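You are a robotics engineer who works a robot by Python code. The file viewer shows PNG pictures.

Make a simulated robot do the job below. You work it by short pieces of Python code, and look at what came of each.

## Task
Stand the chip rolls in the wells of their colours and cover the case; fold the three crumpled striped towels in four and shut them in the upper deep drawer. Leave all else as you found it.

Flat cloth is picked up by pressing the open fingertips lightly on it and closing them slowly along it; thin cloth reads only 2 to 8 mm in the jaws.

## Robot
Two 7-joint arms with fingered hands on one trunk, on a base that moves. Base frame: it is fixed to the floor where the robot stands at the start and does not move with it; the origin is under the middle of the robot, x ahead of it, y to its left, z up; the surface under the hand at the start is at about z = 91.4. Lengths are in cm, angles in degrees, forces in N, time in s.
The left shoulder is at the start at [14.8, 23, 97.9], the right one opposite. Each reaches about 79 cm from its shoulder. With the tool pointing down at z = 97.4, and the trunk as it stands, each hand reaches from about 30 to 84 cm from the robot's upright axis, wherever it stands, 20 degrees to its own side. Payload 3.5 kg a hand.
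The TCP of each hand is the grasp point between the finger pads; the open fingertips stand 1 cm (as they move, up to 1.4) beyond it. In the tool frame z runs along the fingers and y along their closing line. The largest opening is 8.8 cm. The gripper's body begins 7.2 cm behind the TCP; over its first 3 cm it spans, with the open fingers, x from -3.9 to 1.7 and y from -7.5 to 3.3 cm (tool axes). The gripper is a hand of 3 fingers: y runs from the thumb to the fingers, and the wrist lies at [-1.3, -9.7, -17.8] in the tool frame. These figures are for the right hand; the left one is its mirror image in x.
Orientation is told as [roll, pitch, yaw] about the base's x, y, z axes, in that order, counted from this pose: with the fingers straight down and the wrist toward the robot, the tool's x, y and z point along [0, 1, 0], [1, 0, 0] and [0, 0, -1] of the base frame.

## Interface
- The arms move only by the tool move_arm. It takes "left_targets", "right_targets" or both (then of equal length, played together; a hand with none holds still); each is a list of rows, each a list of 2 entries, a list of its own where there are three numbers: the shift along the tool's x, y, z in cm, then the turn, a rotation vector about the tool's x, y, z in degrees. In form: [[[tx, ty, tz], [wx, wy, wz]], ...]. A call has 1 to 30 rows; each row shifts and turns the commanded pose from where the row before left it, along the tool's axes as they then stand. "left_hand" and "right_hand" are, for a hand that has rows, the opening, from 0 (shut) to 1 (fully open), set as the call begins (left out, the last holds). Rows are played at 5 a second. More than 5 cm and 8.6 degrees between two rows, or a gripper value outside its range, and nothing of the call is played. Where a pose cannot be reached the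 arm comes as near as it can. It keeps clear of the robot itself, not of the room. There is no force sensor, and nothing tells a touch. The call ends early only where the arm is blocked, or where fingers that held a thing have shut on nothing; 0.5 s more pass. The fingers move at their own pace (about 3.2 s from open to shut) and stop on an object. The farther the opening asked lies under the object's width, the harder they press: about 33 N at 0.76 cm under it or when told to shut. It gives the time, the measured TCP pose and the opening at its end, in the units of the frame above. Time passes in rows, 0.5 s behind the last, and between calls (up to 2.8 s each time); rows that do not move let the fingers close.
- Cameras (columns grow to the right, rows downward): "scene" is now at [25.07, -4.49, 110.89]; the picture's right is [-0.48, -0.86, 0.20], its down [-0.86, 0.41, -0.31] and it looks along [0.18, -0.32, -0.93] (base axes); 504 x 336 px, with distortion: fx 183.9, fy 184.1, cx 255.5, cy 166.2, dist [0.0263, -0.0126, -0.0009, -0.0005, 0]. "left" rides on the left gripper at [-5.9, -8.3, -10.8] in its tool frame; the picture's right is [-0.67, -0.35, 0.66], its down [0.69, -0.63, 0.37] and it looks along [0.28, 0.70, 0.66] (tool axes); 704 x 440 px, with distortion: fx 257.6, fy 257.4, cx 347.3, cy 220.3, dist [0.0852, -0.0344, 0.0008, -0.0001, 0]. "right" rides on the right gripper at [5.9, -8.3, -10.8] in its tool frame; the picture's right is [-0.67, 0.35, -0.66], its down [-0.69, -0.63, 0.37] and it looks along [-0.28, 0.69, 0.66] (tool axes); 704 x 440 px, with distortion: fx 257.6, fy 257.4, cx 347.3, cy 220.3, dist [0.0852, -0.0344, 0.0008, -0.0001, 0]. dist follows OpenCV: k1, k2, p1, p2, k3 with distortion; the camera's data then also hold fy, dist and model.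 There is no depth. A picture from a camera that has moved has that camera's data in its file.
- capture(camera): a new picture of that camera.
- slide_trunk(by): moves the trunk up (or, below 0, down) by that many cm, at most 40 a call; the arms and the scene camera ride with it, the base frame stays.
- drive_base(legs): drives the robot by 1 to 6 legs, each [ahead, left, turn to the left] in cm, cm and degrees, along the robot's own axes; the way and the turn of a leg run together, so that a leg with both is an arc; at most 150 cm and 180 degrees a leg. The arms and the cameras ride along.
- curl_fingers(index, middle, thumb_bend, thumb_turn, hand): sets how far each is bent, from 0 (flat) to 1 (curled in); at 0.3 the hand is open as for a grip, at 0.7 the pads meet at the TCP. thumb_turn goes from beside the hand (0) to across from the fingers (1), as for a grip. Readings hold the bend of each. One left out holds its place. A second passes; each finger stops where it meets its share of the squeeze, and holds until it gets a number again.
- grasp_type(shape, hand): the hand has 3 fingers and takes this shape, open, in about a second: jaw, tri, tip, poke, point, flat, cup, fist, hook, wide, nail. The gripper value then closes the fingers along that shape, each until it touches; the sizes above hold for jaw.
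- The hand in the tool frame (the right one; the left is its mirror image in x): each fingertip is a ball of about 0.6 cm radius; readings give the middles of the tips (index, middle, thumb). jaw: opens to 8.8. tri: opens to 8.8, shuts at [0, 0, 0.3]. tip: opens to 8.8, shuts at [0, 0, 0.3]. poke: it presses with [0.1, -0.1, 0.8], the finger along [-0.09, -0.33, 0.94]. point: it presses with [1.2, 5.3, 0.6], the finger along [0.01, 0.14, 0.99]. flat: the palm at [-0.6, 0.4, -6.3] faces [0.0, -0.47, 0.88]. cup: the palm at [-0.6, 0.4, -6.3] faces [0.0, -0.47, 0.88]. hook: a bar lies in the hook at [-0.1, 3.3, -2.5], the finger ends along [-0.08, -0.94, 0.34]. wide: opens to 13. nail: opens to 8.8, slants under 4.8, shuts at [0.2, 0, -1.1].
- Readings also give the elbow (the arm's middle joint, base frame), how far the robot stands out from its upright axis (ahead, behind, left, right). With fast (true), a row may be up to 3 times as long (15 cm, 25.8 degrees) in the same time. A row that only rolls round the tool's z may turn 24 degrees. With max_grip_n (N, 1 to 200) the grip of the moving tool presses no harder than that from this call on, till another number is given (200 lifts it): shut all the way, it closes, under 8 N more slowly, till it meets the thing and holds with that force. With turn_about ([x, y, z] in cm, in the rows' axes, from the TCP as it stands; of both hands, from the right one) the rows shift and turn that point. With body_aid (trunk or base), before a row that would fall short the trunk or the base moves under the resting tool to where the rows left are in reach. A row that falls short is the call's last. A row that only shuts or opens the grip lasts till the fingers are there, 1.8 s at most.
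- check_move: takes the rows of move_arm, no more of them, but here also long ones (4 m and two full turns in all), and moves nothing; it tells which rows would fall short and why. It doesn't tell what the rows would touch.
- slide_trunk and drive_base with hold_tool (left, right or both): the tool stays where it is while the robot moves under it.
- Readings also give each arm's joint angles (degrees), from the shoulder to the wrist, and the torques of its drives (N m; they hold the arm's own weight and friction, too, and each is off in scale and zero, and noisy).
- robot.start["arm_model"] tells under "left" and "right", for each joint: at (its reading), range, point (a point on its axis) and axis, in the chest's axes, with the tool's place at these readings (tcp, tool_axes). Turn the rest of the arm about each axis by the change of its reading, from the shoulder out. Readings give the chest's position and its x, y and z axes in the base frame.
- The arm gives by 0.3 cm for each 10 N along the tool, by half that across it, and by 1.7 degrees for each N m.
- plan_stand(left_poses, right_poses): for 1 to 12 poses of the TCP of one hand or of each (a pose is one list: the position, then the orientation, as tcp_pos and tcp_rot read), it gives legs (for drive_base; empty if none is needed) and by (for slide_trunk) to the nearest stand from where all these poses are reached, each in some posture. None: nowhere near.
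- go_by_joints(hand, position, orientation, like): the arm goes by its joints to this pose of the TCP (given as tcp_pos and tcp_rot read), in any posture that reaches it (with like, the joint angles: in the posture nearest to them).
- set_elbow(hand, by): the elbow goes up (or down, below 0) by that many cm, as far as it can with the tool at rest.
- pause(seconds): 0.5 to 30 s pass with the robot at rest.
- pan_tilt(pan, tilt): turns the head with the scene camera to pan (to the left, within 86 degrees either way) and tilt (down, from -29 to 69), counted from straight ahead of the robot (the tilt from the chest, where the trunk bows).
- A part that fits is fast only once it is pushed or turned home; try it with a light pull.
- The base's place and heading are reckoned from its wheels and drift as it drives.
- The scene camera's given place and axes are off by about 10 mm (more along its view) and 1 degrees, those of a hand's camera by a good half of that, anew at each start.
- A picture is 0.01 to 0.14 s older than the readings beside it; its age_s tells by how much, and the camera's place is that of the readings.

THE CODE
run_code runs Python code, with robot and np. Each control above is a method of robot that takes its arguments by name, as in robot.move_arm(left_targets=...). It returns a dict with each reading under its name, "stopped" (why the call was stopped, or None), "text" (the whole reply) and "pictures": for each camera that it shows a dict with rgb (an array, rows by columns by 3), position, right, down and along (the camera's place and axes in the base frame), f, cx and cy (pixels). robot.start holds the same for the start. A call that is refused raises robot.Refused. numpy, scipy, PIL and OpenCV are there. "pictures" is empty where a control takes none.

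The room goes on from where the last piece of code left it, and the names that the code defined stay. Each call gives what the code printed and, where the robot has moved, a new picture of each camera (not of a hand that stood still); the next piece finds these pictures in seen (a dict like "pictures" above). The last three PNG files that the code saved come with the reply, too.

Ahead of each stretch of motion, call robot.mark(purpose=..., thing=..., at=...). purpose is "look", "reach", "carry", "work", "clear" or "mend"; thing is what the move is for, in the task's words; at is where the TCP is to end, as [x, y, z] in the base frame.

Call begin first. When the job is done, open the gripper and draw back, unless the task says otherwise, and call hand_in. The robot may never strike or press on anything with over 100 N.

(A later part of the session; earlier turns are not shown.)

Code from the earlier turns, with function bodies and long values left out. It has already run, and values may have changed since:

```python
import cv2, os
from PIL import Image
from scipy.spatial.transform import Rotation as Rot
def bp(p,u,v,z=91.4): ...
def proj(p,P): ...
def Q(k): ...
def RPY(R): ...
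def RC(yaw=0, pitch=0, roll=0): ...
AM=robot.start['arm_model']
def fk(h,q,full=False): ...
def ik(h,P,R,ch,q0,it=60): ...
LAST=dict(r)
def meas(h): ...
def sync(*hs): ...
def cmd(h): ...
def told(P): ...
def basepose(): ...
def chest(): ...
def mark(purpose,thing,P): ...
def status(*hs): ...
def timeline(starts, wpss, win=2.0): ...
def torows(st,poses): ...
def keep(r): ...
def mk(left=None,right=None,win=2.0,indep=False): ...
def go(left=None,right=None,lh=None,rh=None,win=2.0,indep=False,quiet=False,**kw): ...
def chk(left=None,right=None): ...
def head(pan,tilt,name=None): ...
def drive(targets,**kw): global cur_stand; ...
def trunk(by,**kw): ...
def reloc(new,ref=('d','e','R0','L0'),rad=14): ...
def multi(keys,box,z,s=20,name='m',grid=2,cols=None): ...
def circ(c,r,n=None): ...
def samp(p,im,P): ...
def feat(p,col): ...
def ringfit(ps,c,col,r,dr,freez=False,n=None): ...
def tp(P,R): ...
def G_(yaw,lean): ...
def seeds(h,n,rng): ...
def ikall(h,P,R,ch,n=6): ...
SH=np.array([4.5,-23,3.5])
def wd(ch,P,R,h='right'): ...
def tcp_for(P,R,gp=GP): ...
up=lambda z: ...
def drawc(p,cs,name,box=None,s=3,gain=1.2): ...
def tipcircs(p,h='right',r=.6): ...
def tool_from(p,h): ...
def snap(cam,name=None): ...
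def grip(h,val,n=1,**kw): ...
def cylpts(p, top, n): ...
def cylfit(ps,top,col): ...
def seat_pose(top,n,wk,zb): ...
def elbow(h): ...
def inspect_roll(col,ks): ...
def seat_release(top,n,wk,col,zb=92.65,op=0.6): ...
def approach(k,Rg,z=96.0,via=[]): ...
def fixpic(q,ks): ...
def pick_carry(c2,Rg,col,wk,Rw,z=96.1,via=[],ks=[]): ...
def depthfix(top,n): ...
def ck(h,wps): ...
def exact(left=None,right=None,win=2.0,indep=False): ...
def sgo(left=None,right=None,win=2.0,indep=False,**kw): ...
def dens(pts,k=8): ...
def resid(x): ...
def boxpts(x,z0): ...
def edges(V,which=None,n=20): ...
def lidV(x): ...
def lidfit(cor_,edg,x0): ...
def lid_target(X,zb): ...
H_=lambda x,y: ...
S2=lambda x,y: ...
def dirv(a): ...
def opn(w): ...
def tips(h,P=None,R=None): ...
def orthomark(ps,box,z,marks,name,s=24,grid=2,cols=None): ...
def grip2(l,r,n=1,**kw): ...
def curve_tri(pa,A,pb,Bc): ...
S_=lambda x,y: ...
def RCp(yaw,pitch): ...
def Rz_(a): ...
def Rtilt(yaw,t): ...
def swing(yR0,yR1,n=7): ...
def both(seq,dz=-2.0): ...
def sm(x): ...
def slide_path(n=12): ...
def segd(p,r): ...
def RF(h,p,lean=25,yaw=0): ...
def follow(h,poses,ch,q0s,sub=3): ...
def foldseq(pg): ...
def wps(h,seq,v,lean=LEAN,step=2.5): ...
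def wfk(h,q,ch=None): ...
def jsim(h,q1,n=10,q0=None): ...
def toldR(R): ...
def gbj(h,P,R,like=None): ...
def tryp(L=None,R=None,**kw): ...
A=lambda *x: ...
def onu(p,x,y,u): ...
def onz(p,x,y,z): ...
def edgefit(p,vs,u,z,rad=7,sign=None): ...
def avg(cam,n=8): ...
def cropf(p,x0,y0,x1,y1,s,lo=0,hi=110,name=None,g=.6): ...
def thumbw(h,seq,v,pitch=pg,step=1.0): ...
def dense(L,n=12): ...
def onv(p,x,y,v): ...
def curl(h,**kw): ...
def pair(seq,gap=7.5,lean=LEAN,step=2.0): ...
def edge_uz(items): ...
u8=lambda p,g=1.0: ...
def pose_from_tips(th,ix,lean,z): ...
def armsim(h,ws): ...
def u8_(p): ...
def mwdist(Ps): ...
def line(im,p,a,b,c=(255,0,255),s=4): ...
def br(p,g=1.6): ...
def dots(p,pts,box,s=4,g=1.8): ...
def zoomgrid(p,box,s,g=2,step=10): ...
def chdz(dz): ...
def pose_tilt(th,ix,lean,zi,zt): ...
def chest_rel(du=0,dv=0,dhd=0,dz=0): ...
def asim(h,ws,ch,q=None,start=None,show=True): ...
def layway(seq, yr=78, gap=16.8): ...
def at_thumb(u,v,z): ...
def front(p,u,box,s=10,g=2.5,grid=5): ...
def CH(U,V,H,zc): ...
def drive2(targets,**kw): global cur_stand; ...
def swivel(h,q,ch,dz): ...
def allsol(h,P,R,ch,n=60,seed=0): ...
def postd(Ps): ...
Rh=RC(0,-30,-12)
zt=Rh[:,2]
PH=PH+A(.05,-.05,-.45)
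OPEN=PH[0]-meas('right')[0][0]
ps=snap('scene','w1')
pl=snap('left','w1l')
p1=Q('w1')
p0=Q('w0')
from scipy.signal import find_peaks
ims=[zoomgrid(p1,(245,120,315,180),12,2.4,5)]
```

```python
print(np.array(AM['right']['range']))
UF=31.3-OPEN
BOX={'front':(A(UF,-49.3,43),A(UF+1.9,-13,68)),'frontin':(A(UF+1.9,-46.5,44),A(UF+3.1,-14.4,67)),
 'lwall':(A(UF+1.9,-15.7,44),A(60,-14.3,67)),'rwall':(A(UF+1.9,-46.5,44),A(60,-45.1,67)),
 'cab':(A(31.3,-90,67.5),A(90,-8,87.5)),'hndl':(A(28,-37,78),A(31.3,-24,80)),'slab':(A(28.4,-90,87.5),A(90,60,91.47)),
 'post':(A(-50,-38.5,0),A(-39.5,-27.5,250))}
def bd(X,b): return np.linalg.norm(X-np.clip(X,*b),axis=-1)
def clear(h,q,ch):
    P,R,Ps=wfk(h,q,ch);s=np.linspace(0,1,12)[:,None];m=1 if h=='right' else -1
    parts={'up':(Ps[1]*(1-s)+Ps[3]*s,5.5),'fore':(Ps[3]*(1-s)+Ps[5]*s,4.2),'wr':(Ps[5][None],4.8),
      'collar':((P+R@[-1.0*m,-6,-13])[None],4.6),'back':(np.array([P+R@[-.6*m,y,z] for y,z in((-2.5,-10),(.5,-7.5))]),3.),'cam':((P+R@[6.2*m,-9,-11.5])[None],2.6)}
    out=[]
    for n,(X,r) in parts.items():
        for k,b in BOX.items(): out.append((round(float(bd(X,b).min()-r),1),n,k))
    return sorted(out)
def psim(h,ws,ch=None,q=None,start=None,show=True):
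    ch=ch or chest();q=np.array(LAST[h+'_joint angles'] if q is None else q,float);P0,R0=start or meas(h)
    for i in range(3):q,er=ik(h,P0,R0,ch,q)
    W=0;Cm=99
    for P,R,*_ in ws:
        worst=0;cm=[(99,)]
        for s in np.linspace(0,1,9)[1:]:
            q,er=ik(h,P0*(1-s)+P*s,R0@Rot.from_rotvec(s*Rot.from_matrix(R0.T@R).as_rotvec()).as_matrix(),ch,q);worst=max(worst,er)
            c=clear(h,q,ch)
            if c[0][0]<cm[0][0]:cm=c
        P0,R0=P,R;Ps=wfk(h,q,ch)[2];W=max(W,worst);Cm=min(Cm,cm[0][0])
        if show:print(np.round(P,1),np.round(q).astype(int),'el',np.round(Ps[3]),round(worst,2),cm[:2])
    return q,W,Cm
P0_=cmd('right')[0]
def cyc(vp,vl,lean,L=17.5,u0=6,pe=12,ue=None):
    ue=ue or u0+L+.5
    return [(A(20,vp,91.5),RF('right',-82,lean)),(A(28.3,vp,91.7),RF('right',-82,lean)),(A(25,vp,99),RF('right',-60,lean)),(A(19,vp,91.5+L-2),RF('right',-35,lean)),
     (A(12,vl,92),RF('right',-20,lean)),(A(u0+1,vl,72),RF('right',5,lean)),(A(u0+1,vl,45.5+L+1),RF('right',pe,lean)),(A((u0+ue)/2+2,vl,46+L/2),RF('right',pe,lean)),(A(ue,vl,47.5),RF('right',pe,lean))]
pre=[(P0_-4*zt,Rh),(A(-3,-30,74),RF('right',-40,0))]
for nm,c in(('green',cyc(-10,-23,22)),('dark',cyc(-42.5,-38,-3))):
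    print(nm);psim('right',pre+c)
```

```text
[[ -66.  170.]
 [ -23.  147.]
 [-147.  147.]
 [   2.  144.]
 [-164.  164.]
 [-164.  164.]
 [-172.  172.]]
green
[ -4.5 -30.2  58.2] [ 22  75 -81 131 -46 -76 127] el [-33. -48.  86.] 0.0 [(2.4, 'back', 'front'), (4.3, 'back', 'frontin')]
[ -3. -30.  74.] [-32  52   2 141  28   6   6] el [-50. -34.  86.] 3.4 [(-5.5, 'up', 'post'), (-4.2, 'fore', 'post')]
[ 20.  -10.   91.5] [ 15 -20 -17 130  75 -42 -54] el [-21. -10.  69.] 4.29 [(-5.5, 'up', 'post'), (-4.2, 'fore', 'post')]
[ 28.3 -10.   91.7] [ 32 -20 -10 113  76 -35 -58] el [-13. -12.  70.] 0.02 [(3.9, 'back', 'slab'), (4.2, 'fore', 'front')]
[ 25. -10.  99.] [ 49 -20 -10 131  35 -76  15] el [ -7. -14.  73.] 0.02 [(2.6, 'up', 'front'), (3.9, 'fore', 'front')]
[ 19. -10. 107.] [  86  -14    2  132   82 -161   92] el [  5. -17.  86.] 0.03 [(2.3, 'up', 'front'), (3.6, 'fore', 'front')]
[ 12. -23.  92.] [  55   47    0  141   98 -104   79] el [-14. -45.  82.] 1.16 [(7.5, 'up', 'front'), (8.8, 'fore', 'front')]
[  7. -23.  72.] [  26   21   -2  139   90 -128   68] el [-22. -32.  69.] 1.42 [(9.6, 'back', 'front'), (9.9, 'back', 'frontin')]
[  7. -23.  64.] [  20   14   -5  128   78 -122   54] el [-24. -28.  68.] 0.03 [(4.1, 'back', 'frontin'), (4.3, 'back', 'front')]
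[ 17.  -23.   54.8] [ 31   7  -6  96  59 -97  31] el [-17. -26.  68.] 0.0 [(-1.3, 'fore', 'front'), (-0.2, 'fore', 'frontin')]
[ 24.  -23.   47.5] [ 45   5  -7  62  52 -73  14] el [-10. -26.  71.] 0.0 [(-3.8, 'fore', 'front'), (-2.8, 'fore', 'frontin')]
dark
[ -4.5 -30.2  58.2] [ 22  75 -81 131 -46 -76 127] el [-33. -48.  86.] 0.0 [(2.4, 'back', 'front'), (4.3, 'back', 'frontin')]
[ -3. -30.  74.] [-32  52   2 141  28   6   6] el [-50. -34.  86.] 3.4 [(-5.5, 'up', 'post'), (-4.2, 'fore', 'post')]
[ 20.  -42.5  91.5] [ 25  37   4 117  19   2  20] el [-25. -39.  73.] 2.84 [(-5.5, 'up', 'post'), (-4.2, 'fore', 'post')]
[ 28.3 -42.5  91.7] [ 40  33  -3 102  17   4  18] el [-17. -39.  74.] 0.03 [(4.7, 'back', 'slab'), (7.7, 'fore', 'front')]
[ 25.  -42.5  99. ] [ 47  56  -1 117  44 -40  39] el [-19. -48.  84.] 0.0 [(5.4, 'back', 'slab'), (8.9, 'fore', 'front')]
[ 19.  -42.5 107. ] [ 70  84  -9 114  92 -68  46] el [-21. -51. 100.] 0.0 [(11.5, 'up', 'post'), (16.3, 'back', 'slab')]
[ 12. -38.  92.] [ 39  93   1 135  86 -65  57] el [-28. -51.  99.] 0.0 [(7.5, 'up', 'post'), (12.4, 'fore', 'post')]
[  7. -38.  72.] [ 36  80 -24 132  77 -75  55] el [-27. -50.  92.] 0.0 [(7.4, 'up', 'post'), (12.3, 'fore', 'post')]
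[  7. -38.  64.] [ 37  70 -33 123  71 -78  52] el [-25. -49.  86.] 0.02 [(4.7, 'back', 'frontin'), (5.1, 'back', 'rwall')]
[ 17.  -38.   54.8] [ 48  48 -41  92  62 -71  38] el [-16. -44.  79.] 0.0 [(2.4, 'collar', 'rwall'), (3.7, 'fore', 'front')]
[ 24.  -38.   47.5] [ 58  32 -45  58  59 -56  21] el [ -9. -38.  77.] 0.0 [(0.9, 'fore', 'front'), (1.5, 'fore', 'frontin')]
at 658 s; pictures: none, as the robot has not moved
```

```python
print(LAST['right_joint angles'])
psim('right',[(PH+A(-31.75,0,-.25),Rh)],q=[36,62,-76,117,-33,-66,118],start=(PH+A(-21.75,0,-.25),Rh))
ch=chest();print(ch[0]+ch[1]@SH)
def tryp(ws):
    psim('right',ws)
    hs,tl=mk(None,[(P,R,3) for P,R,*_ in ws]);n=len(tl[0]);ix=np.unique(np.linspace(0,n-1,min(n,30)).round().astype(int))
    print(robot.check_move(right_targets=torows(cmd('right'),[tl[0][i] for i in ix]))['text'][:900])
tryp([(P0_-4*zt,Rh),(A(-5,-35,64),RF('right',-22,20)),(A(-4,-37,72),RF('right',-15,40)),(A(8,-30,80),RF('right',-30,40)),(A(20,-10,91.5),RF('right',-82,36))])
```

```text
[24.6, 70.3, -80.3, 122.9, -46.6, -73.0, 128.1]
[ -2.3 -31.1  54.5] [ 24  70 -79 122 -47 -72 128] el [-31. -47.  84.] 0.03 [(-3.0, 'back', 'frontin'), (-2.6, 'back', 'front')]
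[-22.38 -20.59 100.32]
[ -4.5 -30.2  58.2] [ 22  75 -81 131 -46 -76 127] el [-33. -48.  86.] 0.0 [(2.4, 'back', 'front'), (4.3, 'back', 'frontin')]
[ -5. -35.  64.] [-20  88 -16 130 -90 -14 169] el [-40. -47.  96.] 1.41 [(-1.5, 'up', 'post'), (3.8, 'fore', 'post')]
[ -4. -37.  72.] [-20  69  17 120 -61  49 130] el [-44. -43.  90.] 3.0 [(-5.5, 'up', 'post'), (-2.7, 'fore', 'post')]
[  8. -30.  80.] [  7  74  -2 130 -65  23 154] el [-35. -47.  88.] 0.0 [(-4.9, 'up', 'post'), (0.6, 'fore', 'post')]
[ 20.  -10.   91.5] [ 54  45 -52 127 -74 -31 140] el [-13. -43.  79.] 0.02 [(3.1, 'up', 'post'), (6.7, 'fore', 'post')]
every row is in reach
right fingertips at the last pose, as now bent (base frame): [[22.3, -3.9, 91.9], [23.5, -4.8, 91.9], [22.6, -4.3, 91.2]]
at 658 s; pictures: scene
```

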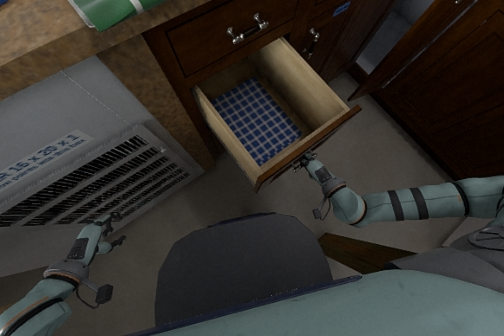

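```python
import time
lo_,hi_=np.array(AM['right']['range']).T
def tipclear(P,R):
    X=np.array([P+R@t for t in([0,2.2,.3],[0,-2.2,.3],[0,3.5,-4],[0,-4,-4])]);return min(float(bd(X,b).min())-1 for k,b in BOX.items())
def evalp(ws,ch,q,start,n=6,tipfrom=1):
    q=np.array(q,float);P0,R0=start;c=0;mp=99;mo=99;ms=99;W=0;mj=99
    for i,(P,R,*_) in enumerate(ws):
        rv=Rot.from_matrix(R0.T@R).as_rotvec()
        for s in np.linspace(0,1,n+1)[1:]:
            Pn,Rn=P0*(1-s)+P*s,R0@Rot.from_rotvec(s*rv).as_matrix()
            qn,er=ik('right',Pn,Rn,ch,q,it=15);c+=np.linalg.norm(qn-q)*.02;q=qn;W=max(W,er)
            cl=clear('right',q,ch);mp=min(mp,min(x[0] for x in cl if x[2]=='post'))
            if i>=tipfrom: mo=min(mo,min(x[0] for x in cl if x[2]!='post'),tipclear(Pn,Rn))
            mj=min(mj,(q-lo_).min(),(hi_-q).min())
        c+=np.linalg.norm(P-P0)*.03+np.linalg.norm(rv)*1.0;P0,R0=P,R
    return q,c,mp,mo,W,mj
def cost(r): q,c,mp,mo,W,mj=r;return c+3*max(0,4-mp)+3*max(0,3-mo)+10*max(0,W-.05)+.5*max(0,9-mj)
def search(mkws,x0,sig,ch,q,start,T=40,seed=0,**kw):
    rng=np.random.default_rng(seed);x=np.array(x0,float);r=evalp(mkws(x),ch,q,start,**kw);b=cost(r);t=time.time();n=0
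    while time.time()-t<T:
        n+=1;y=x+rng.normal(size=len(x))*sig*rng.choice([.25,.6,1.2])*(rng.random(len(x))<.4);ry=evalp(mkws(y),ch,q,start,**kw)
        if cost(ry)<b:x,r,b=y,ry,cost(ry)
    print(n,round(b,1),np.round(x).astype(int).tolist(),np.round(r[0]),np.round(r[1:],1));return x,r
def W6(x): return [(A(*x[i:i+3]),RC(*x[i+3:i+6]),3) for i in range(0,len(x),6)]
mk1=lambda x:[(P0_-4*zt,Rh,1.5)]+W6(x)+[(A(20,-42.5,91.5),RF('right',-82,-3),3)]
sig6=np.tile([3,4,3,15,10,12],2)
res=[search(mk1,x0,sig6,ch,LAST['right_joint angles'],meas('right'),T=22) for x0 in([-5,-36,71,50,-25,0, 8,-38,78,30,-35,0],[-5,-50,62,0,-25,-10, 8,-54,72,0,-35,-10])]
```

```text
69 23.1 [-2, -36, 60, 42, -8, -16, 5, -35, 76, 24, -33, -7] [ 57.  86. -59. 119. -57. -67. 167.] [ 8.3  3.9 -1.   0.   4.1]
97 10.4 [-12, -53, 65, -3, -20, -21, 5, -49, 76, -10, -49, -7] [ 53.  85. -54. 118. -59. -65. 166.] [6.1 3.8 2.3 0.  6. ]
at 658 s; pictures: none, as the robot has not moved
```

```python
def family(P,R,q0,ch,n=60,st=5):
    q0,er=ik('right',P,R,ch,q0,200);out=[q0]
    for sg in(1,-1):
        q=q0.copy();prev=None;l=[]
        for i in range(n):
            T,RT,Pj,As=fk('right',q,True);J=np.r_[np.cross(As,T-Pj).T,20*As.T];nv=np.linalg.svd(J)[2][-1]
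            nv=nv*sg if prev is None else nv*np.sign(nv@prev)
            prev=nv;q2=q+nv*st
            if (q2<lo_+3).any() or (q2>hi_-3).any():break
            q,er=ik('right',P,R,ch,q2);l.append(q)
        out=out+l if sg==1 else l[::-1]+out
    return out
for nm,P,R,q0 in(('dark pick',A(28.3,-42.5,91.7),RF('right',-82,-3),[40,33,-3,102,17,4,18]),('dark pickA',A(28.3,-42.5,91.7),RF('right',-82,-3),[53,85,-54,118,-59,-65,166]),
   ('dark lay',A(24,-38,47.5),RF('right',12,-3),[58,32,-45,58,59,-56,21]),('green pick',A(28.3,-10,91.7),RF('right',-82,30),[54,45,-52,127,-74,-31,140]),('green lay',A(24,-23,47.5),RF('right',12,30),[58,32,-45,58,59,-56,21])):
    print(nm)
    for q in family(P,R,q0,ch)[::6]:print('  ',np.round(q).astype(int),np.round(wfk('right',q,ch)[2][3]),clear('right',q,ch)[0])
```

```text
dark pick
   [ 124   64 -143  103   94  105  -46] [ -7. -46. 108.] (4.7, 'back', 'slab')
   [ 111   72 -122  104   92   91  -47] [-11. -49. 104.] (4.7, 'back', 'slab')
   [  95   76 -100  104   91   79  -47] [-14. -50. 100.] (4.7, 'back', 'slab')
   [ 79  76 -78 104  91  67 -48] [-16. -51.  96.] (4.7, 'back', 'slab')
   [ 63  72 -56 103  90  55 -48] [-18. -50.  91.] (4.7, 'back', 'slab')
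   [ 51  63 -35 103  88  39 -47] [-19. -48.  85.] (4.7, 'back', 'slab')
   [ 43  50 -18 102  82  22 -44] [-19. -45.  79.] (4.7, 'back', 'slab')
   [ 40  39  -7 102  67   9 -30] [-18. -41.  76.] (4.7, 'back', 'slab')
   [ 40  35  -4 102  45   5 -10] [-18. -40.  75.] (4.7, 'back', 'slab')
   [ 40  34  -3 102  24   4  11] [-17. -39.  74.] (4.7, 'back', 'slab')
   [ 40  33  -2 102   3   3  32] [-17. -39.  74.] (4.7, 'back', 'slab')
   [ 40  32  -1 102 -19   4  53] [-17. -39.  74.] (4.7, 'back', 'slab')
   [ 40  30   0 102 -41   4  73] [-17. -38.  73.] (4.7, 'back', 'slab')
   [ 40  28   2 102 -64   7  92] [-16. -37.  73.] (4.7, 'back', 'slab')
   [ 41  20   9 102 -86  16 105] [-15. -34.  72.] (4.7, 'back', 'slab')
   [  44    7   21  102 -103   32  102] [-11. -28.  71.] (4.1, 'fore', 'front')
   [  50   -5   35  103 -115   49   93] [ -7. -23.  72.] (2.4, 'up', 'front')
   [  59  -15   50  103 -127   65   84] [ -3. -19.  75.] (1.7, 'up', 'front')
dark pickA
   [  40   36   -5  102 -125   -6  166] [-18. -40.  75.] (4.7, 'back', 'slab')
   [  41   41   -9  102 -102  -11  150] [-18. -42.  76.] (4.7, 'back', 'slab')
   [ 44  53 -21 102 -83 -25 148] [-19. -46.  81.] (4.7, 'back', 'slab')
   [ 52  64 -37 103 -71 -41 154] [-19. -49.  86.] (4.7, 'back', 'slab')
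   [ 64  72 -56 103 -61 -55 161] [-18. -50.  91.] (4.7, 'back', 'slab')
   [ 78  76 -77 104 -53 -67 169] [-16. -51.  96.] (4.7, 'back', 'slab')
dark lay
   [ 98  -8 141  58 -47 -41 -80] [  6. -22.  87.] (2.0, 'wr', 'rwall')
   [ 90 -14 121  58 -35 -51 -68] [  4. -20.  84.] (2.0, 'wr', 'rwall')
   [ 81 -17  99  59 -23 -59 -56] [  2. -19.  81.] (2.0, 'wr', 'rwall')
   [ 71 -17  77  58 -12 -65 -45] [ -0. -19.  78.] (2.0, 'wr', 'rwall')
   [ 62 -13  55  58   1 -70 -32] [ -3. -21.  75.] (0.8, 'fore', 'front')
   [ 54  -6  34  58  14 -72 -20] [ -5. -23.  73.] (-0.9, 'fore', 'front')
   [ 50   4  13  57  27 -72  -7] [ -8. -27.  72.] (-1.9, 'fore', 'front')
   [ 50  15  -8  57  40 -69   5] [ -9. -32.  73.] (-1.5, 'fore', 'front')
   [ 53  26 -30  58  52 -62  15] [ -9. -36.  75.] (-0.3, 'fore', 'front')
   [ 61  34 -53  58  62 -53  24] [ -8. -39.  79.] (1.6, 'fore', 'front')
   [ 70  39 -76  59  70 -42  31] [ -6. -41.  82.] (2.0, 'wr', 'rwall')
   [ 81  39 -99  59  77 -30  38] [ -3. -41.  86.] (2.0, 'wr', 'rwall')
   [  91   36 -122   58   86  -17   42] [  0. -39.  89.] (2.0, 'wr', 'rwall')
   [  98   29 -142   58  100   -5   40] [  3. -37.  91.] (2.0, 'wr', 'rwall')
green pick
   [ 38  -4 -15 111  86 -26 -54] [-12. -21.  69.] (3.1, 'fore', 'front')
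   [ 43  11 -26 111  80  -7 -46] [-12. -28.  70.] (3.4, 'back', 'slab')
   [ 45  15 -28 111  60  -3 -26] [-11. -30.  71.] (3.4, 'back', 'slab')
   [ 46  15 -29 111  39  -2  -4] [-11. -31.  71.] (3.4, 'back', 'slab')
   [ 46  16 -30 111  17  -1  17] [-11. -31.  71.] (3.4, 'back', 'slab')
   [ 46  16 -30 111  -4  -1  38] [-11. -31.  72.] (3.4, 'back', 'slab')
   [ 46  17 -30 111 -25  -2  60] [-11. -31.  72.] (3.4, 'back', 'slab')
   [ 47  17 -31 111 -46  -2  81] [-11. -31.  72.] (3.4, 'back', 'slab')
   [ 47  19 -32 111 -66  -4 103] [-11. -32.  72.] (3.4, 'back', 'slab')
   [ 52  25 -38 111 -77 -13 125] [-10. -35.  74.] (3.4, 'back', 'slab')
   [ 62  36 -52 112 -71 -31 138] [ -8. -40.  79.] (3.4, 'back', 'slab')
   [ 74  43 -67 112 -63 -48 148] [ -5. -43.  85.] (3.4, 'back', 'slab')
   [ 88  47 -83 113 -54 -64 158] [ -3. -43.  91.] (3.4, 'back', 'slab')
green lay
   [ 60 -20  59  59  22 -85 -16] [ -4. -17.  75.] (-0.3, 'fore', 'front')
   [ 52 -13  36  58  36 -84  -6] [ -6. -19.  73.] (-2.4, 'fore', 'front')
   [ 47  -4  15  58  49 -80   4] [ -8. -23.  71.] (-3.6, 'fore', 'front')
   [ 46   8  -7  58  63 -71  12] [-10. -28.  71.] (-3.6, 'fore', 'front')
   [ 50  19 -28  58  75 -60  17] [-10. -32.  73.] (-2.7, 'fore', 'front')
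   [ 56  27 -50  59  87 -47  20] [ -8. -36.  76.] (-1.1, 'fore', 'front')
   [ 65  33 -71  59 100 -34  19] [ -6. -38.  79.] (1.1, 'fore', 'front')
   [ 74  34 -90  59 117 -23  12] [ -4. -39.  82.] (3.2, 'fore', 'front')
   [  80   33 -103   59  138  -17   -2] [ -2. -39.  84.] (4.5, 'fore', 'frontin')
   [  84   32 -112   59  160  -14  -19] [ -1. -38.  86.] (5.1, 'cam', 'lwall')
at 658 s; pictures: none, as the robot has not moved
```

```python
qB=np.array([45,62,-30,118,88,35,-47.])
cost0=cost
def cost(r):
    q=r[0];return cost0(r)+.06*abs(q[4]-80)+.05*max(0,q[2]+25)
sig6=np.tile([3,4,3,15,10,12],2)
res=[]
for x0 in([-10,-53,64,0,-25,-21, 6,-52,72,10,-60,10],[-10,-53,64,0,-25,-21, 5,-52,74,0,-30,10],[-10,-53,62,0,-25,-21, 5,-56,68,-20,-60,-10],[-10,-53,62,0,-25,-21, 10,-56,76,0,-20,-20]):
    r=evalp(mk1(np.array(x0,float)),ch,LAST['right_joint angles'],meas('right'));print(np.round(r[0]),np.round(r[1:],1))
psim('right',mk1(np.array([-12,-53,65,-3,-20,-21,5,-49,76,-10,-49,-7.])))
qa=psim('right',mk1(np.array([-12,-53,65,-3,-20,-21,5,-49,76,-10,-49,-7.]))[:3],show=False)[0]
Pp,Rp=A(17,-42.5,92),RF('right',-82,-3)
qb,er=ik('right',Pp,Rp,ch,[48,68,-42,120,88,45,-47],200);print(np.round(qa),np.round(qb),er)
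for s in np.linspace(0,1,11):
    q=qa*(1-s)+qb*s;P,R,Ps=wfk('right',q,ch);print(np.round(P,1),np.round(R[:,2],2),np.round(Ps[3]),clear('right',q,ch)[0],round(tipclear(P,R),1))
```

```text
[ 28.  62. -14. 117. -79. -31. 150.] [12.  -3.4  1.9 14.   3. ]
[ 31.  69. -21. 117. -73. -40. 153.] [12.9  3.7  1.9  4.7  3. ]
[ 51.  85. -52. 118. -59. -64. 165.] [6.6 3.9 0.  0.  3. ]
[ 43.  81. -41. 118. -63. -57. 162.] [ 9.8  3.9  1.9  0.  10.2]
[ -4.5 -30.2  58.2] [ 22  75 -81 131 -46 -76 127] el [-33. -48.  86.] 0.0 [(2.4, 'back', 'front'), (4.3, 'back', 'frontin')]
[-12. -53.  65.] [ 21 113 -77 124 -55 -61 157] el [-33. -48. 106.] 0.0 [(3.8, 'up', 'post'), (5.1, 'back', 'front')]
[  5. -49.  76.] [ 34 106 -65 129 -47 -67 164] el [-31. -50. 103.] 0.0 [(4.0, 'up', 'post'), (7.9, 'fore', 'post')]
[ 20.  -42.5  91.5] [ 53  85 -54 118 -59 -65 166] el [-24. -51.  95.] 0.0 [(5.5, 'up', 'post'), (8.1, 'cam', 'front')]
[ 34. 106. -65. 129. -47. -67. 164.] [ 33.  84. -33. 123.  85.  58. -48.] 0.001563977732802563
[  5. -49.  76.] [ 0.72 -0.25 -0.65] [-31. -50. 103.] (5.2, 'up', 'post') 5.6
[  4.6 -49.8  71.6] [ 0.52 -0.3  -0.8 ] [-31. -50. 102.] (5.5, 'up', 'post') 1.6
[  4.  -48.4  68.1] [ 0.35 -0.26 -0.9 ] [-31. -50. 101.] (4.2, 'back', 'front') -0.3
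[  3.9 -45.3  66.1] [ 0.25 -0.15 -0.96] [-31. -50. 100.] (2.6, 'back', 'front') -1.0
[  4.5 -41.1  65.9] [ 0.22 -0.01 -0.98] [-30. -50.  99.] (2.7, 'back', 'front') -1.0
[  6.1 -37.   67.8] [ 0.28  0.14 -0.95] [-30. -51.  98.] (4.8, 'back', 'front') 0.5
[  8.5 -33.8  71.6] [ 0.41  0.28 -0.87] [-30. -51.  97.] (6.6, 'up', 'post') 4.3
[ 11.3 -32.3  76.9] [ 0.6   0.37 -0.71] [-29. -51.  96.] (6.8, 'up', 'post') 9.2
[ 14.  -33.3  82.7] [ 0.79  0.35 -0.51] [-29. -51.  95.] (7.0, 'up', 'post') 12.5
[ 16.1 -36.8  88.2] [ 0.93  0.21 -0.29] [-29. -51.  94.] (7.1, 'up', 'post') 10.5
[ 17.  -42.5  92. ] [ 0.99 -0.05 -0.14] [-29. -50.  93.] (7.3, 'up', 'post') 10.1
at 658 s; pictures: none, as the robot has not moved
```

```python
from scipy.interpolate import CubicSpline
from scipy.optimize import minimize
qs0=psim('right',[(P0_-4*zt,Rh)],show=False)[0]
Pp,Rp=A(19,-42.5,91.5),RF('right',-82,-3)
qb,er=ik('right',Pp,Rp,ch,[42,68,-35,118,88,42,-47],200);print(np.round(qb),np.round(wfk('right',qb,ch)[2][3]))
def jpath(x,n=16):
    Qs=np.vstack([qs0,np.reshape(x,(-1,7)),qb]);return CubicSpline(np.linspace(0,1,len(Qs)),Qs,bc_type='natural')(np.linspace(0,1,n))
def jcost(x,show=False):
    c=0;prev=None;Qs=jpath(x,20)
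    for i,q in enumerate(Qs):
        P,R,Ps=wfk('right',q,ch);cl=clear('right',q,ch);mp=min(x[0] for x in cl if x[2]=='post');mo=min(min(x[0] for x in cl if x[2]!='post'),tipclear(P,R))
        need=min(1.5+i*.9,4.5)
        c+=.5*max(0,5-mp)**2+.7*max(0,need-mo)**2+.02*(np.maximum(0,lo_+12-q)**2+np.maximum(0,q-hi_+10)**2).sum()
        if prev is not None:c+=.06*((P-prev[0])**2).sum()+.004*((q-prev[2])**2).sum()+30*(Rot.from_matrix(prev[1].T@R).magnitude()**2)
        prev=(P,R,q)
        if show:print(np.round(P,1),np.round(R[:,2],2),np.round(q).astype(int),np.round(Ps[3]),mp,round(mo,1))
    return c
def bd(X,b): return np.linalg.norm(X-np.clip(X,*b),axis=-1)
x=np.array([[20,100,-75,128,-45,-62,135],[32,103,-62,125,-10,-25,90],[40,90,-50,122,50,0,10]],float).ravel()
rng=np.random.default_rng(0);b=jcost(x);t=time.time();n=0
while time.time()-t<50:
    y=x+rng.normal(size=21)*rng.choice([1.5,4,8])*(rng.random(21)<.25);c=jcost(y);n+=1
    if c<b:x,b=y,c
print(n,b);jcost(x,True);XJ=x
```

```text
[ 33.  77. -28. 119.  86.  50. -48.] [-27. -50.  89.]
551 48.356448758582964
[ -4.5 -30.2  58.2] [ 0.49 -0.21 -0.85] [ 22  75 -81 131 -46 -76 127] [-33. -48.  86.] 3.9 1.0
[ -6.  -35.7  58.2] [ 0.42 -0.28 -0.86] [ 24  83 -82 131 -43 -76 130] [-32. -49.  90.] 4.3 2.5
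[ -7.3 -41.1  59.2] [ 0.35 -0.35 -0.87] [ 26  91 -82 130 -39 -74 133] [-32. -50.  94.] 4.5 3.7
[ -8.  -46.1  60.7] [ 0.29 -0.41 -0.86] [ 28  97 -82 129 -36 -72 135] [-32. -50.  98.] 4.6 4.5
[ -8.  -50.2  62.6] [ 0.25 -0.45 -0.86] [ 30 103 -80 128 -33 -67 136] [-32. -50. 101.] 4.6 4.3
[ -6.6 -53.2  64.5] [ 0.23 -0.46 -0.86] [ 32 106 -76 127 -31 -61 135] [-32. -49. 103.] 4.7 3.8
[ -4.  -54.9  66.2] [ 0.24 -0.44 -0.87] [ 33 108 -71 125 -29 -52 131] [-32. -49. 104.] 4.8 4.3
[ -0.7 -55.6  67.9] [ 0.25 -0.4  -0.88] [ 34 109 -65 122 -26 -41 126] [-32. -49. 104.] 5.0 5.2
[  2.6 -55.5  69.7] [ 0.27 -0.34 -0.9 ] [ 36 108 -58 119 -23 -29 117] [-31. -49. 104.] 5.3 5.3
[  5.5 -55.   71.5] [ 0.29 -0.28 -0.92] [ 37 107 -53 116 -17 -18 106] [-31. -50. 104.] 5.7 5.7
[  7.8 -54.4  73.1] [ 0.32 -0.22 -0.92] [ 39 105 -50 113  -8  -8  92] [-30. -50. 103.] 6.0 7.1
[  9.5 -53.9  74.6] [ 0.37 -0.16 -0.92] [ 41 104 -48 109   4   1  75] [-30. -50. 103.] 6.3 8.7
[ 11.3 -53.4  76.2] [ 0.45 -0.11 -0.89] [ 43 102 -48 107  17   8  56] [-30. -50. 102.] 6.7 9.9
[ 13.2 -52.7  77.8] [ 0.55 -0.07 -0.83] [ 44 100 -48 104  31  15  37] [-29. -50. 101.] 7.0 10.7
[ 15.2 -51.7  79.7] [ 0.66 -0.04 -0.75] [ 44  98 -48 104  44  21  19] [-29. -51. 100.] 7.4 10.7
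[ 17.1 -49.9  81.7] [ 0.77 -0.01 -0.64] [ 44  95 -46 104  55  27   3] [-28. -51.  99.] 7.7 9.7
[ 18.6 -47.5  83.9] [ 0.86  0.02 -0.51] [ 42  91 -43 107  65  33 -11] [-28. -51.  97.] 8.0 7.7
[ 19.5 -45.1  86.4] [ 0.93  0.03 -0.38] [ 39  86 -39 110  73  38 -24] [-27. -51.  94.] 8.1 6.8
[ 19.6 -43.3  89. ] [ 0.97  0.   -0.25] [ 36  81 -34 114  79  44 -36] [-27. -50.  92.] 8.1 7.0
[ 19.  -42.5  91.5] [ 0.99 -0.05 -0.14] [ 33  77 -28 119  86  50 -48] [-27. -50.  89.] 7.9 8.1
at 658 s; pictures: none, as the robot has not moved
```

```python
Qs=jpath(XJ,20);WS=[wfk('right',q,ch)[:2] for q in Qs]
q,_,_=psim('right',[(P0_-4*zt,Rh)]+WS[1:])
print('joint leg')
for s in np.linspace(0,1,7):
    q=Qs[9]*(1-s)+Qs[17]*s;P,R,Ps=wfk('right',q,ch);print(np.round(P,1),np.round(R[:,2],2),np.round(Ps[3]),clear('right',q,ch)[0],round(tipclear(P,R),1))
print('dark');psim('right',cyc(-42.5,-38,-3),q=qb,start=(Pp,Rp))
```

```text
[ -4.5 -30.2  58.2] [ 22  75 -81 131 -46 -76 127] el [-33. -48.  86.] 0.0 [(2.4, 'back', 'front'), (4.3, 'back', 'frontin')]
[ -6.  -35.7  58.2] [ 22  83 -79 131 -43 -74 129] el [-33. -49.  90.] 0.01 [(3.9, 'up', 'post'), (4.5, 'back', 'front')]
[ -7.3 -41.1  59.2] [ 22  90 -78 130 -40 -73 132] el [-33. -50.  94.] 0.01 [(3.9, 'up', 'post'), (5.4, 'back', 'front')]
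[ -8.  -46.1  60.7] [ 23  97 -76 129 -36 -71 134] el [-33. -50.  98.] 0.01 [(4.0, 'up', 'post'), (6.2, 'back', 'front')]
[ -8.  -50.2  62.6] [ 25 103 -75 128 -33 -67 135] el [-33. -50. 101.] 0.01 [(4.2, 'up', 'post'), (6.4, 'back', 'front')]
[ -6.6 -53.2  64.5] [ 28 106 -73 127 -30 -61 134] el [-32. -49. 103.] 0.01 [(4.4, 'up', 'post'), (6.1, 'back', 'front')]
[ -4.  -54.9  66.2] [ 32 108 -70 125 -29 -52 131] el [-32. -49. 104.] 0.01 [(4.6, 'up', 'post'), (5.2, 'back', 'front')]
[ -0.7 -55.6  67.9] [ 36 109 -67 122 -27 -41 126] el [-32. -49. 104.] 0.01 [(4.7, 'back', 'front'), (4.8, 'up', 'post')]
[  2.6 -55.5  69.7] [ 41 108 -64 120 -23 -29 118] el [-31. -49. 104.] 0.02 [(5.1, 'up', 'post'), (5.3, 'back', 'front')]
[  5.5 -55.   71.5] [ 45 107 -62 117 -19 -18 108] el [-31. -50. 104.] 0.03 [(5.5, 'up', 'post'), (7.0, 'back', 'front')]
[  7.8 -54.4  73.1] [ 50 106 -61 113 -18  -8 102] el [-30. -50. 104.] 0.03 [(5.9, 'up', 'post'), (8.6, 'cam', 'front')]
[  9.5 -53.9  74.6] [ 39 104 -46 109 -27   1 105] el [-30. -50. 103.] 0.03 [(6.2, 'up', 'post'), (10.6, 'cam', 'front')]
[ 11.3 -53.4  76.2] [ 26  98 -28 106 -26   9  97] el [-31. -50. 100.] 0.03 [(5.8, 'up', 'post'), (10.4, 'fore', 'post')]
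[ 13.2 -52.7  77.8] [ 22  92 -18 103 -27  14  90] el [-31. -50.  97.] 0.03 [(5.5, 'up', 'post'), (10.3, 'fore', 'post')]
[ 15.2 -51.7  79.7] [ 21  83 -11 102 -28  16  84] el [-31. -50.  93.] 0.02 [(5.3, 'up', 'post'), (10.0, 'fore', 'post')]
[ 17.1 -49.9  81.7] [ 22  74  -7 103 -29  16  79] el [-31. -49.  88.] 0.01 [(5.4, 'up', 'post'), (9.9, 'fore', 'post')]
[ 18.6 -47.5  83.9] [ 23  65  -3 106 -30  15  75] el [-30. -47.  84.] 0.01 [(5.6, 'up', 'post'), (9.5, 'fore', 'post')]
[ 19.5 -45.1  86.4] [ 23  55   1 109 -30  12  72] el [-28. -45.  80.] 0.01 [(6.0, 'up', 'post'), (8.9, 'fore', 'post')]
[ 19.6 -43.3  89. ] [ 24  45   4 114 -30   8  70] el [-27. -42.  76.] 0.01 [(6.6, 'up', 'post'), (8.5, 'fore', 'post')]
[ 19.  -42.5  91.5] [ 24  36   6 119 -30   3  69] el [-26. -39.  73.] 0.01 [(7.2, 'up', 'post'), (8.6, 'fore', 'post')]
joint leg
[  5.5 -55.   71.5] [ 0.29 -0.28 -0.92] [-31. -50. 104.] (5.7, 'up', 'post') 5.7
[  6.9 -51.6  70.5] [ 0.29 -0.17 -0.94] [-30. -50. 102.] (6.1, 'up', 'post') 3.6
[  9.  -47.8  71.1] [ 0.35 -0.04 -0.93] [-30. -50. 101.] (6.5, 'up', 'post') 2.6
[ 11.7 -44.6  73.6] [ 0.48  0.07 -0.87] [-29. -51.  99.] (6.9, 'up', 'post') 4.2
[ 14.7 -42.7  77.4] [ 0.65  0.14 -0.75] [-29. -51.  97.] (7.3, 'up', 'post') 7.9
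[ 17.4 -42.8  82. ] [ 0.81  0.14 -0.57] [-28. -51.  96.] (7.7, 'up', 'post') 9.3
[ 19.5 -45.1  86.4] [ 0.93  0.03 -0.38] [-27. -51.  94.] (8.1, 'up', 'post') 6.8
dark
[ 20.  -42.5  91.5] [ 35  75 -29 118  86  48 -48] el [-27. -50.  89.] 0.0 [(8.0, 'up', 'post'), (11.6, 'wr', 'front')]
[ 28.3 -42.5  91.7] [ 51  63 -36 103  88  40 -47] el [-19. -49.  86.] 0.0 [(4.7, 'back', 'slab'), (8.9, 'back', 'cab')]
[ 25.  -42.5  99. ] [ 73  91 -49 119 155  31 -78] el [-23. -51. 101.] 0.01 [(5.4, 'back', 'slab'), (9.8, 'back', 'cab')]
[ 19.  -42.5 107. ] [ 167   95 -144  109  161   -2  -45] el [-25. -47. 114.] 6.28 [(8.8, 'up', 'post'), (12.0, 'fore', 'post')]
[ 12. -38.  92.] [ 161  109 -135  137   72  -44   61] el [-30. -49. 108.] 0.01 [(6.4, 'up', 'post'), (9.8, 'fore', 'post')]
[  7. -38.  72.] [ 134   88 -142  133   49  -36   81] el [-20. -49. 110.] 0.01 [(6.7, 'up', 'post'), (10.1, 'fore', 'post')]
[  7. -38.  64.] [ 118   76 -137  123   42  -34   89] el [-13. -49. 106.] 0.03 [(4.7, 'back', 'frontin'), (5.1, 'back', 'rwall')]
[ 17.  -38.   54.8] [ 105   52 -132   92   45  -22   89] el [ -3. -44.  99.] 0.0 [(2.4, 'collar', 'rwall'), (3.9, 'back', 'rwall')]
[ 24.  -38.   47.5] [  97   30 -140   58   95   -7   43] el [  2. -37.  91.] 0.03 [(2.0, 'wr', 'rwall'), (2.2, 'collar', 'rwall')]
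at 658 s; pictures: none, as the robot has not moved
```

```python
for z in (0,10,15):print(z,np.round(bp(p1,348,100,z)),np.round(bp(p1,385,62,z)))
def ypr(R): r=RPY(R);return np.round([r[2],r[1],r[0]])
for i in(3,6,11,15):print(np.round(WS[i][0],1),ypr(WS[i][1]))
T1=[(P0_-4*zt,Rh,1.5)]+[(WS[i][0],WS[i][1],3) for i in(3,6,11,15)]+[(A(16,-42.5,91.5),RF('right',-82,-3),3)]
q1,_,_=psim('right',T1)
psim('right',cyc(-42.5,-38,-3),q=q1,start=T1[-1][:2])
```

```text
0 [  16. -111.    0.] [  23. -157.    0.]
10 [  14. -101.   10.] [  21. -144.   10.]
15 [ 13. -97.  15.] [  20. -137.   15.]
[ -8.  -46.1  60.7] [ -6. -21. -22.]
[ -4.  -54.9  66.2] [ -8. -19. -24.]
[  9.5 -53.9  74.6] [ 10. -20. -13.]
[ 17.1 -49.9  81.7] [ 26. -47. -20.]
[ -4.5 -30.2  58.2] [ 22  75 -81 131 -46 -76 127] el [-33. -48.  86.] 0.0 [(2.4, 'back', 'front'), (4.3, 'back', 'frontin')]
[ -8.  -46.1  60.7] [ 23  97 -76 129 -36 -71 134] el [-33. -50.  98.] 0.0 [(3.9, 'up', 'post'), (4.7, 'back', 'front')]
[ -4.  -54.9  66.2] [ 32 108 -70 125 -29 -52 131] el [-32. -49. 104.] 0.0 [(4.2, 'back', 'front'), (4.7, 'up', 'post')]
[  9.5 -53.9  74.6] [ 35 103 -42 109 -53   1 131] el [-30. -50. 102.] 0.02 [(4.7, 'back', 'front'), (4.9, 'up', 'post')]
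[ 17.1 -49.9  81.7] [ 21  67   0 103 -57  22  99] el [-30. -48.  85.] 0.02 [(4.4, 'up', 'post'), (9.0, 'fore', 'post')]
[ 16.  -42.5  91.5] [ 18  35  10 123 -55   6  94] el [-28. -37.  72.] 0.0 [(4.0, 'up', 'post'), (5.6, 'fore', 'post')]
[ 20.  -42.5  91.5] [ 26  34   6 117 -56   4  93] el [-25. -38.  72.] 0.01 [(6.0, 'up', 'post'), (7.3, 'fore', 'post')]
[ 28.3 -42.5  91.7] [ 40  28   2 102 -59   6  89] el [-16. -37.  73.] 0.03 [(4.7, 'back', 'slab'), (6.9, 'fore', 'front')]
[ 25.  -42.5  99. ] [ 61  85 -33 118   1 -30 101] el [-23. -51.  97.] 0.01 [(5.4, 'back', 'slab'), (9.6, 'fore', 'front')]
[ 19.  -42.5 107. ] [105 102 -58 116  92 -45  45] el [-26. -50. 108.] 0.03 [(9.4, 'up', 'post'), (13.4, 'fore', 'post')]
[ 12. -38.  92.] [ 95 110 -65 138  77 -45  61] el [-30. -49. 108.] 0.0 [(6.6, 'up', 'post'), (9.9, 'fore', 'post')]
[  7. -38.  72.] [ 80  95 -79 134  66 -52  64] el [-24. -51. 102.] 0.0 [(6.9, 'up', 'post'), (10.3, 'fore', 'post')]
[  7. -38.  64.] [ 75  84 -83 124  63 -54  64] el [-20. -51.  97.] 0.02 [(4.7, 'back', 'frontin'), (5.1, 'back', 'rwall')]
[ 17.  -38.   54.8] [ 75  60 -85  93  63 -47  55] el [-11. -48.  90.] 0.0 [(2.4, 'collar', 'rwall'), (3.9, 'back', 'rwall')]
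[ 24.  -38.   47.5] [ 75  40 -87  59  73 -36  35] el [ -5. -41.  84.] 0.01 [(2.0, 'wr', 'rwall'), (2.2, 'collar', 'rwall')]
at 658 s; pictures: none, as the robot has not moved
```

```python
T1=[(P0_-4*zt,Rh,1.2)]+[(WS[i][0],WS[i][1],3) for i in(3,6,11,15)]+[(A(19,-42.5,90.5),RF('right',-74,-3),3)]
print(exact(right=T1))
mark('clear','upper deep drawer handle',P0_-4*zt)
grip('right',opn(2.6))
go(right=T1[:1])
mark('reach','dark striped towel',T1[-1][0])
go(right=T1[1:3]);print(np.round(elbow('right'),1),clear('right',LAST['right_joint angles'],chest())[:2])
ps=head(-15,35,'w2')
Image.fromarray(cv2.resize(br(ps,1.5)['rgb'],None,fx=2.5,fy=2.5,interpolation=cv2.INTER_CUBIC)).save('a.png')
```

```text
True
right w 2.74 [[0.47, 1.83, 0.35], [-1.0, 1.75, 0.32], [-0.04, -1.86, 0.22]] t 659.2
right P [ -4.51 -30.17  58.29] rpy [-12.   -29.8   -0.08] w 2.81 cmd-meas [-0.02 -0.08 -0.11] q [ 21  75 -80 132 -46 -76 126]
right P [ -3.94 -54.96  66.34] rpy [-23.8  -18.7   -8.18] w 2.82 cmd-meas [-0.08  0.03 -0.1 ] q [ 29 109 -67 126 -28 -52 131]
[-31.9 -49.3 104.2] [(4.6, 'up', 'post'), (5.1, 'back', 'front')]
at 665 s; pictures: scene, right, a.png
```

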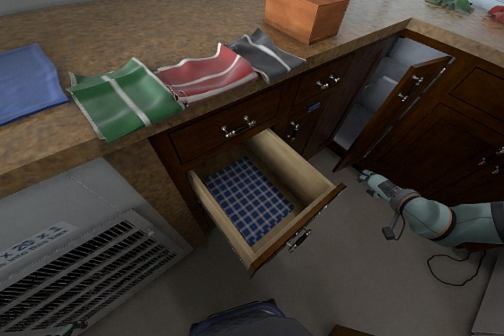

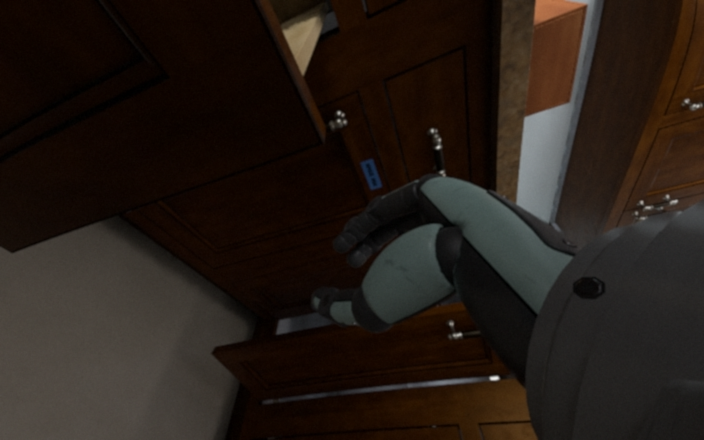

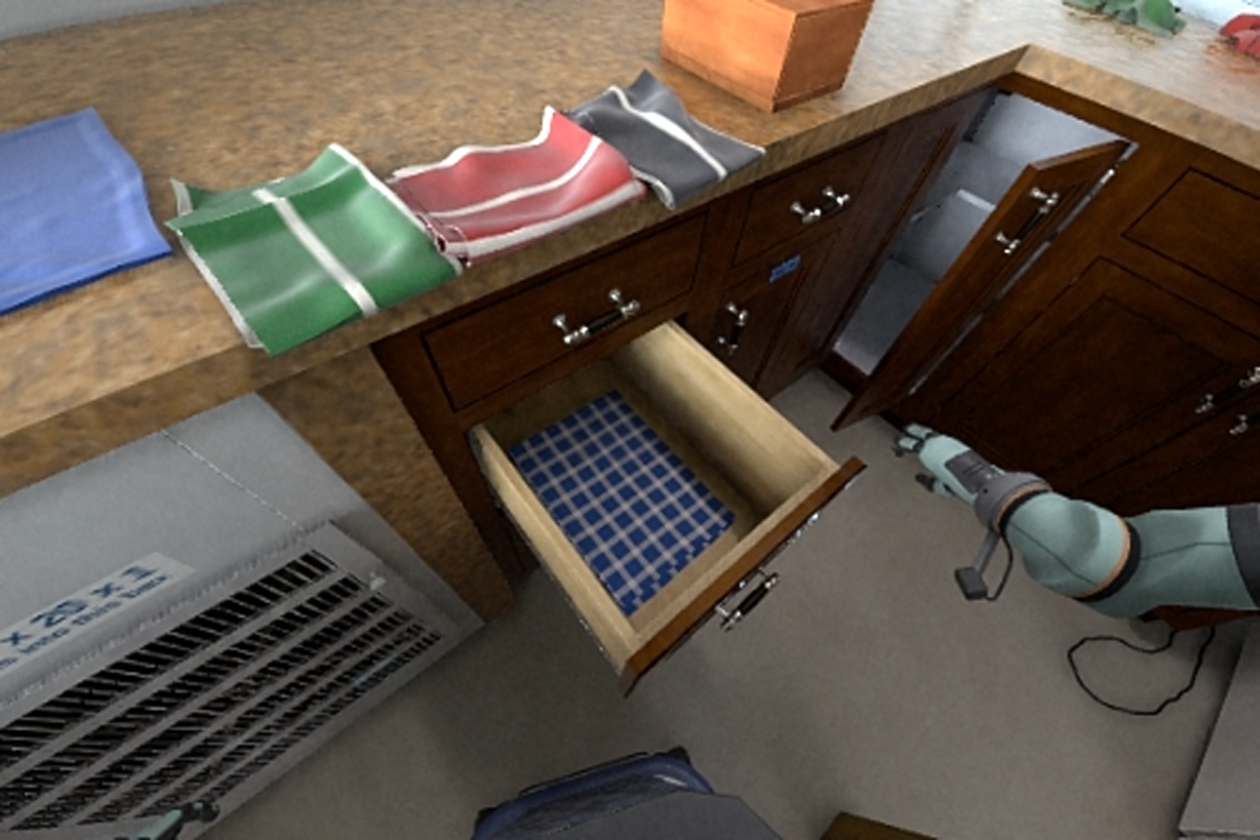

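```python
psim('right',T1[3:])
go(right=T1[3:],rh=opn(3.6));print(np.round(elbow('right'),1),clear('right',LAST['right_joint angles'],chest())[:2],chest()[0])
ps=snap('scene','w3');pr=snap('right','w3r')
Image.fromarray(zoomgrid(Q('w2'),(55,15,320,150),5,1.4,10)).save('a.png')
Image.fromarray(zoomgrid(pr,(200,60,600,380),3,1.8,20)).save('b.png')
orthomark([br(Q('w2'),1.3)],(20,52,-56,2),92.3,[],'c',s=22,grid=2)
```

```text
[  9.5 -53.9  74.6] [ 38 103 -45 109 -49   1 127] el [-30. -50. 102.] 0.03 [(4.7, 'up', 'post'), (4.8, 'back', 'front')]
[ 17.1 -49.9  81.7] [ 21  68  -1 103 -54  21  97] el [-30. -48.  85.] 0.02 [(4.4, 'up', 'post'), (9.1, 'fore', 'post')]
[ 19.  -42.5  90.5] [ 23  53  -2 121 -48 -12 105] el [-29. -44.  79.] 0.0 [(5.1, 'up', 'post'), (7.9, 'fore', 'post')]
right P [ 19.11 -42.52  90.46] rpy [ -2.2  -73.5   -0.58] w 3.73 cmd-meas [-0.11  0.02  0.04] q [ 23  61  -6 122 -57 -20 123]
[-29.  -46.5  81.9] [(6.2, 'up', 'post'), (8.8, 'fore', 'post')] [-17.7    2.6   98.67]
at 669 s; pictures: scene, right, a.png, b.png, c.png
```

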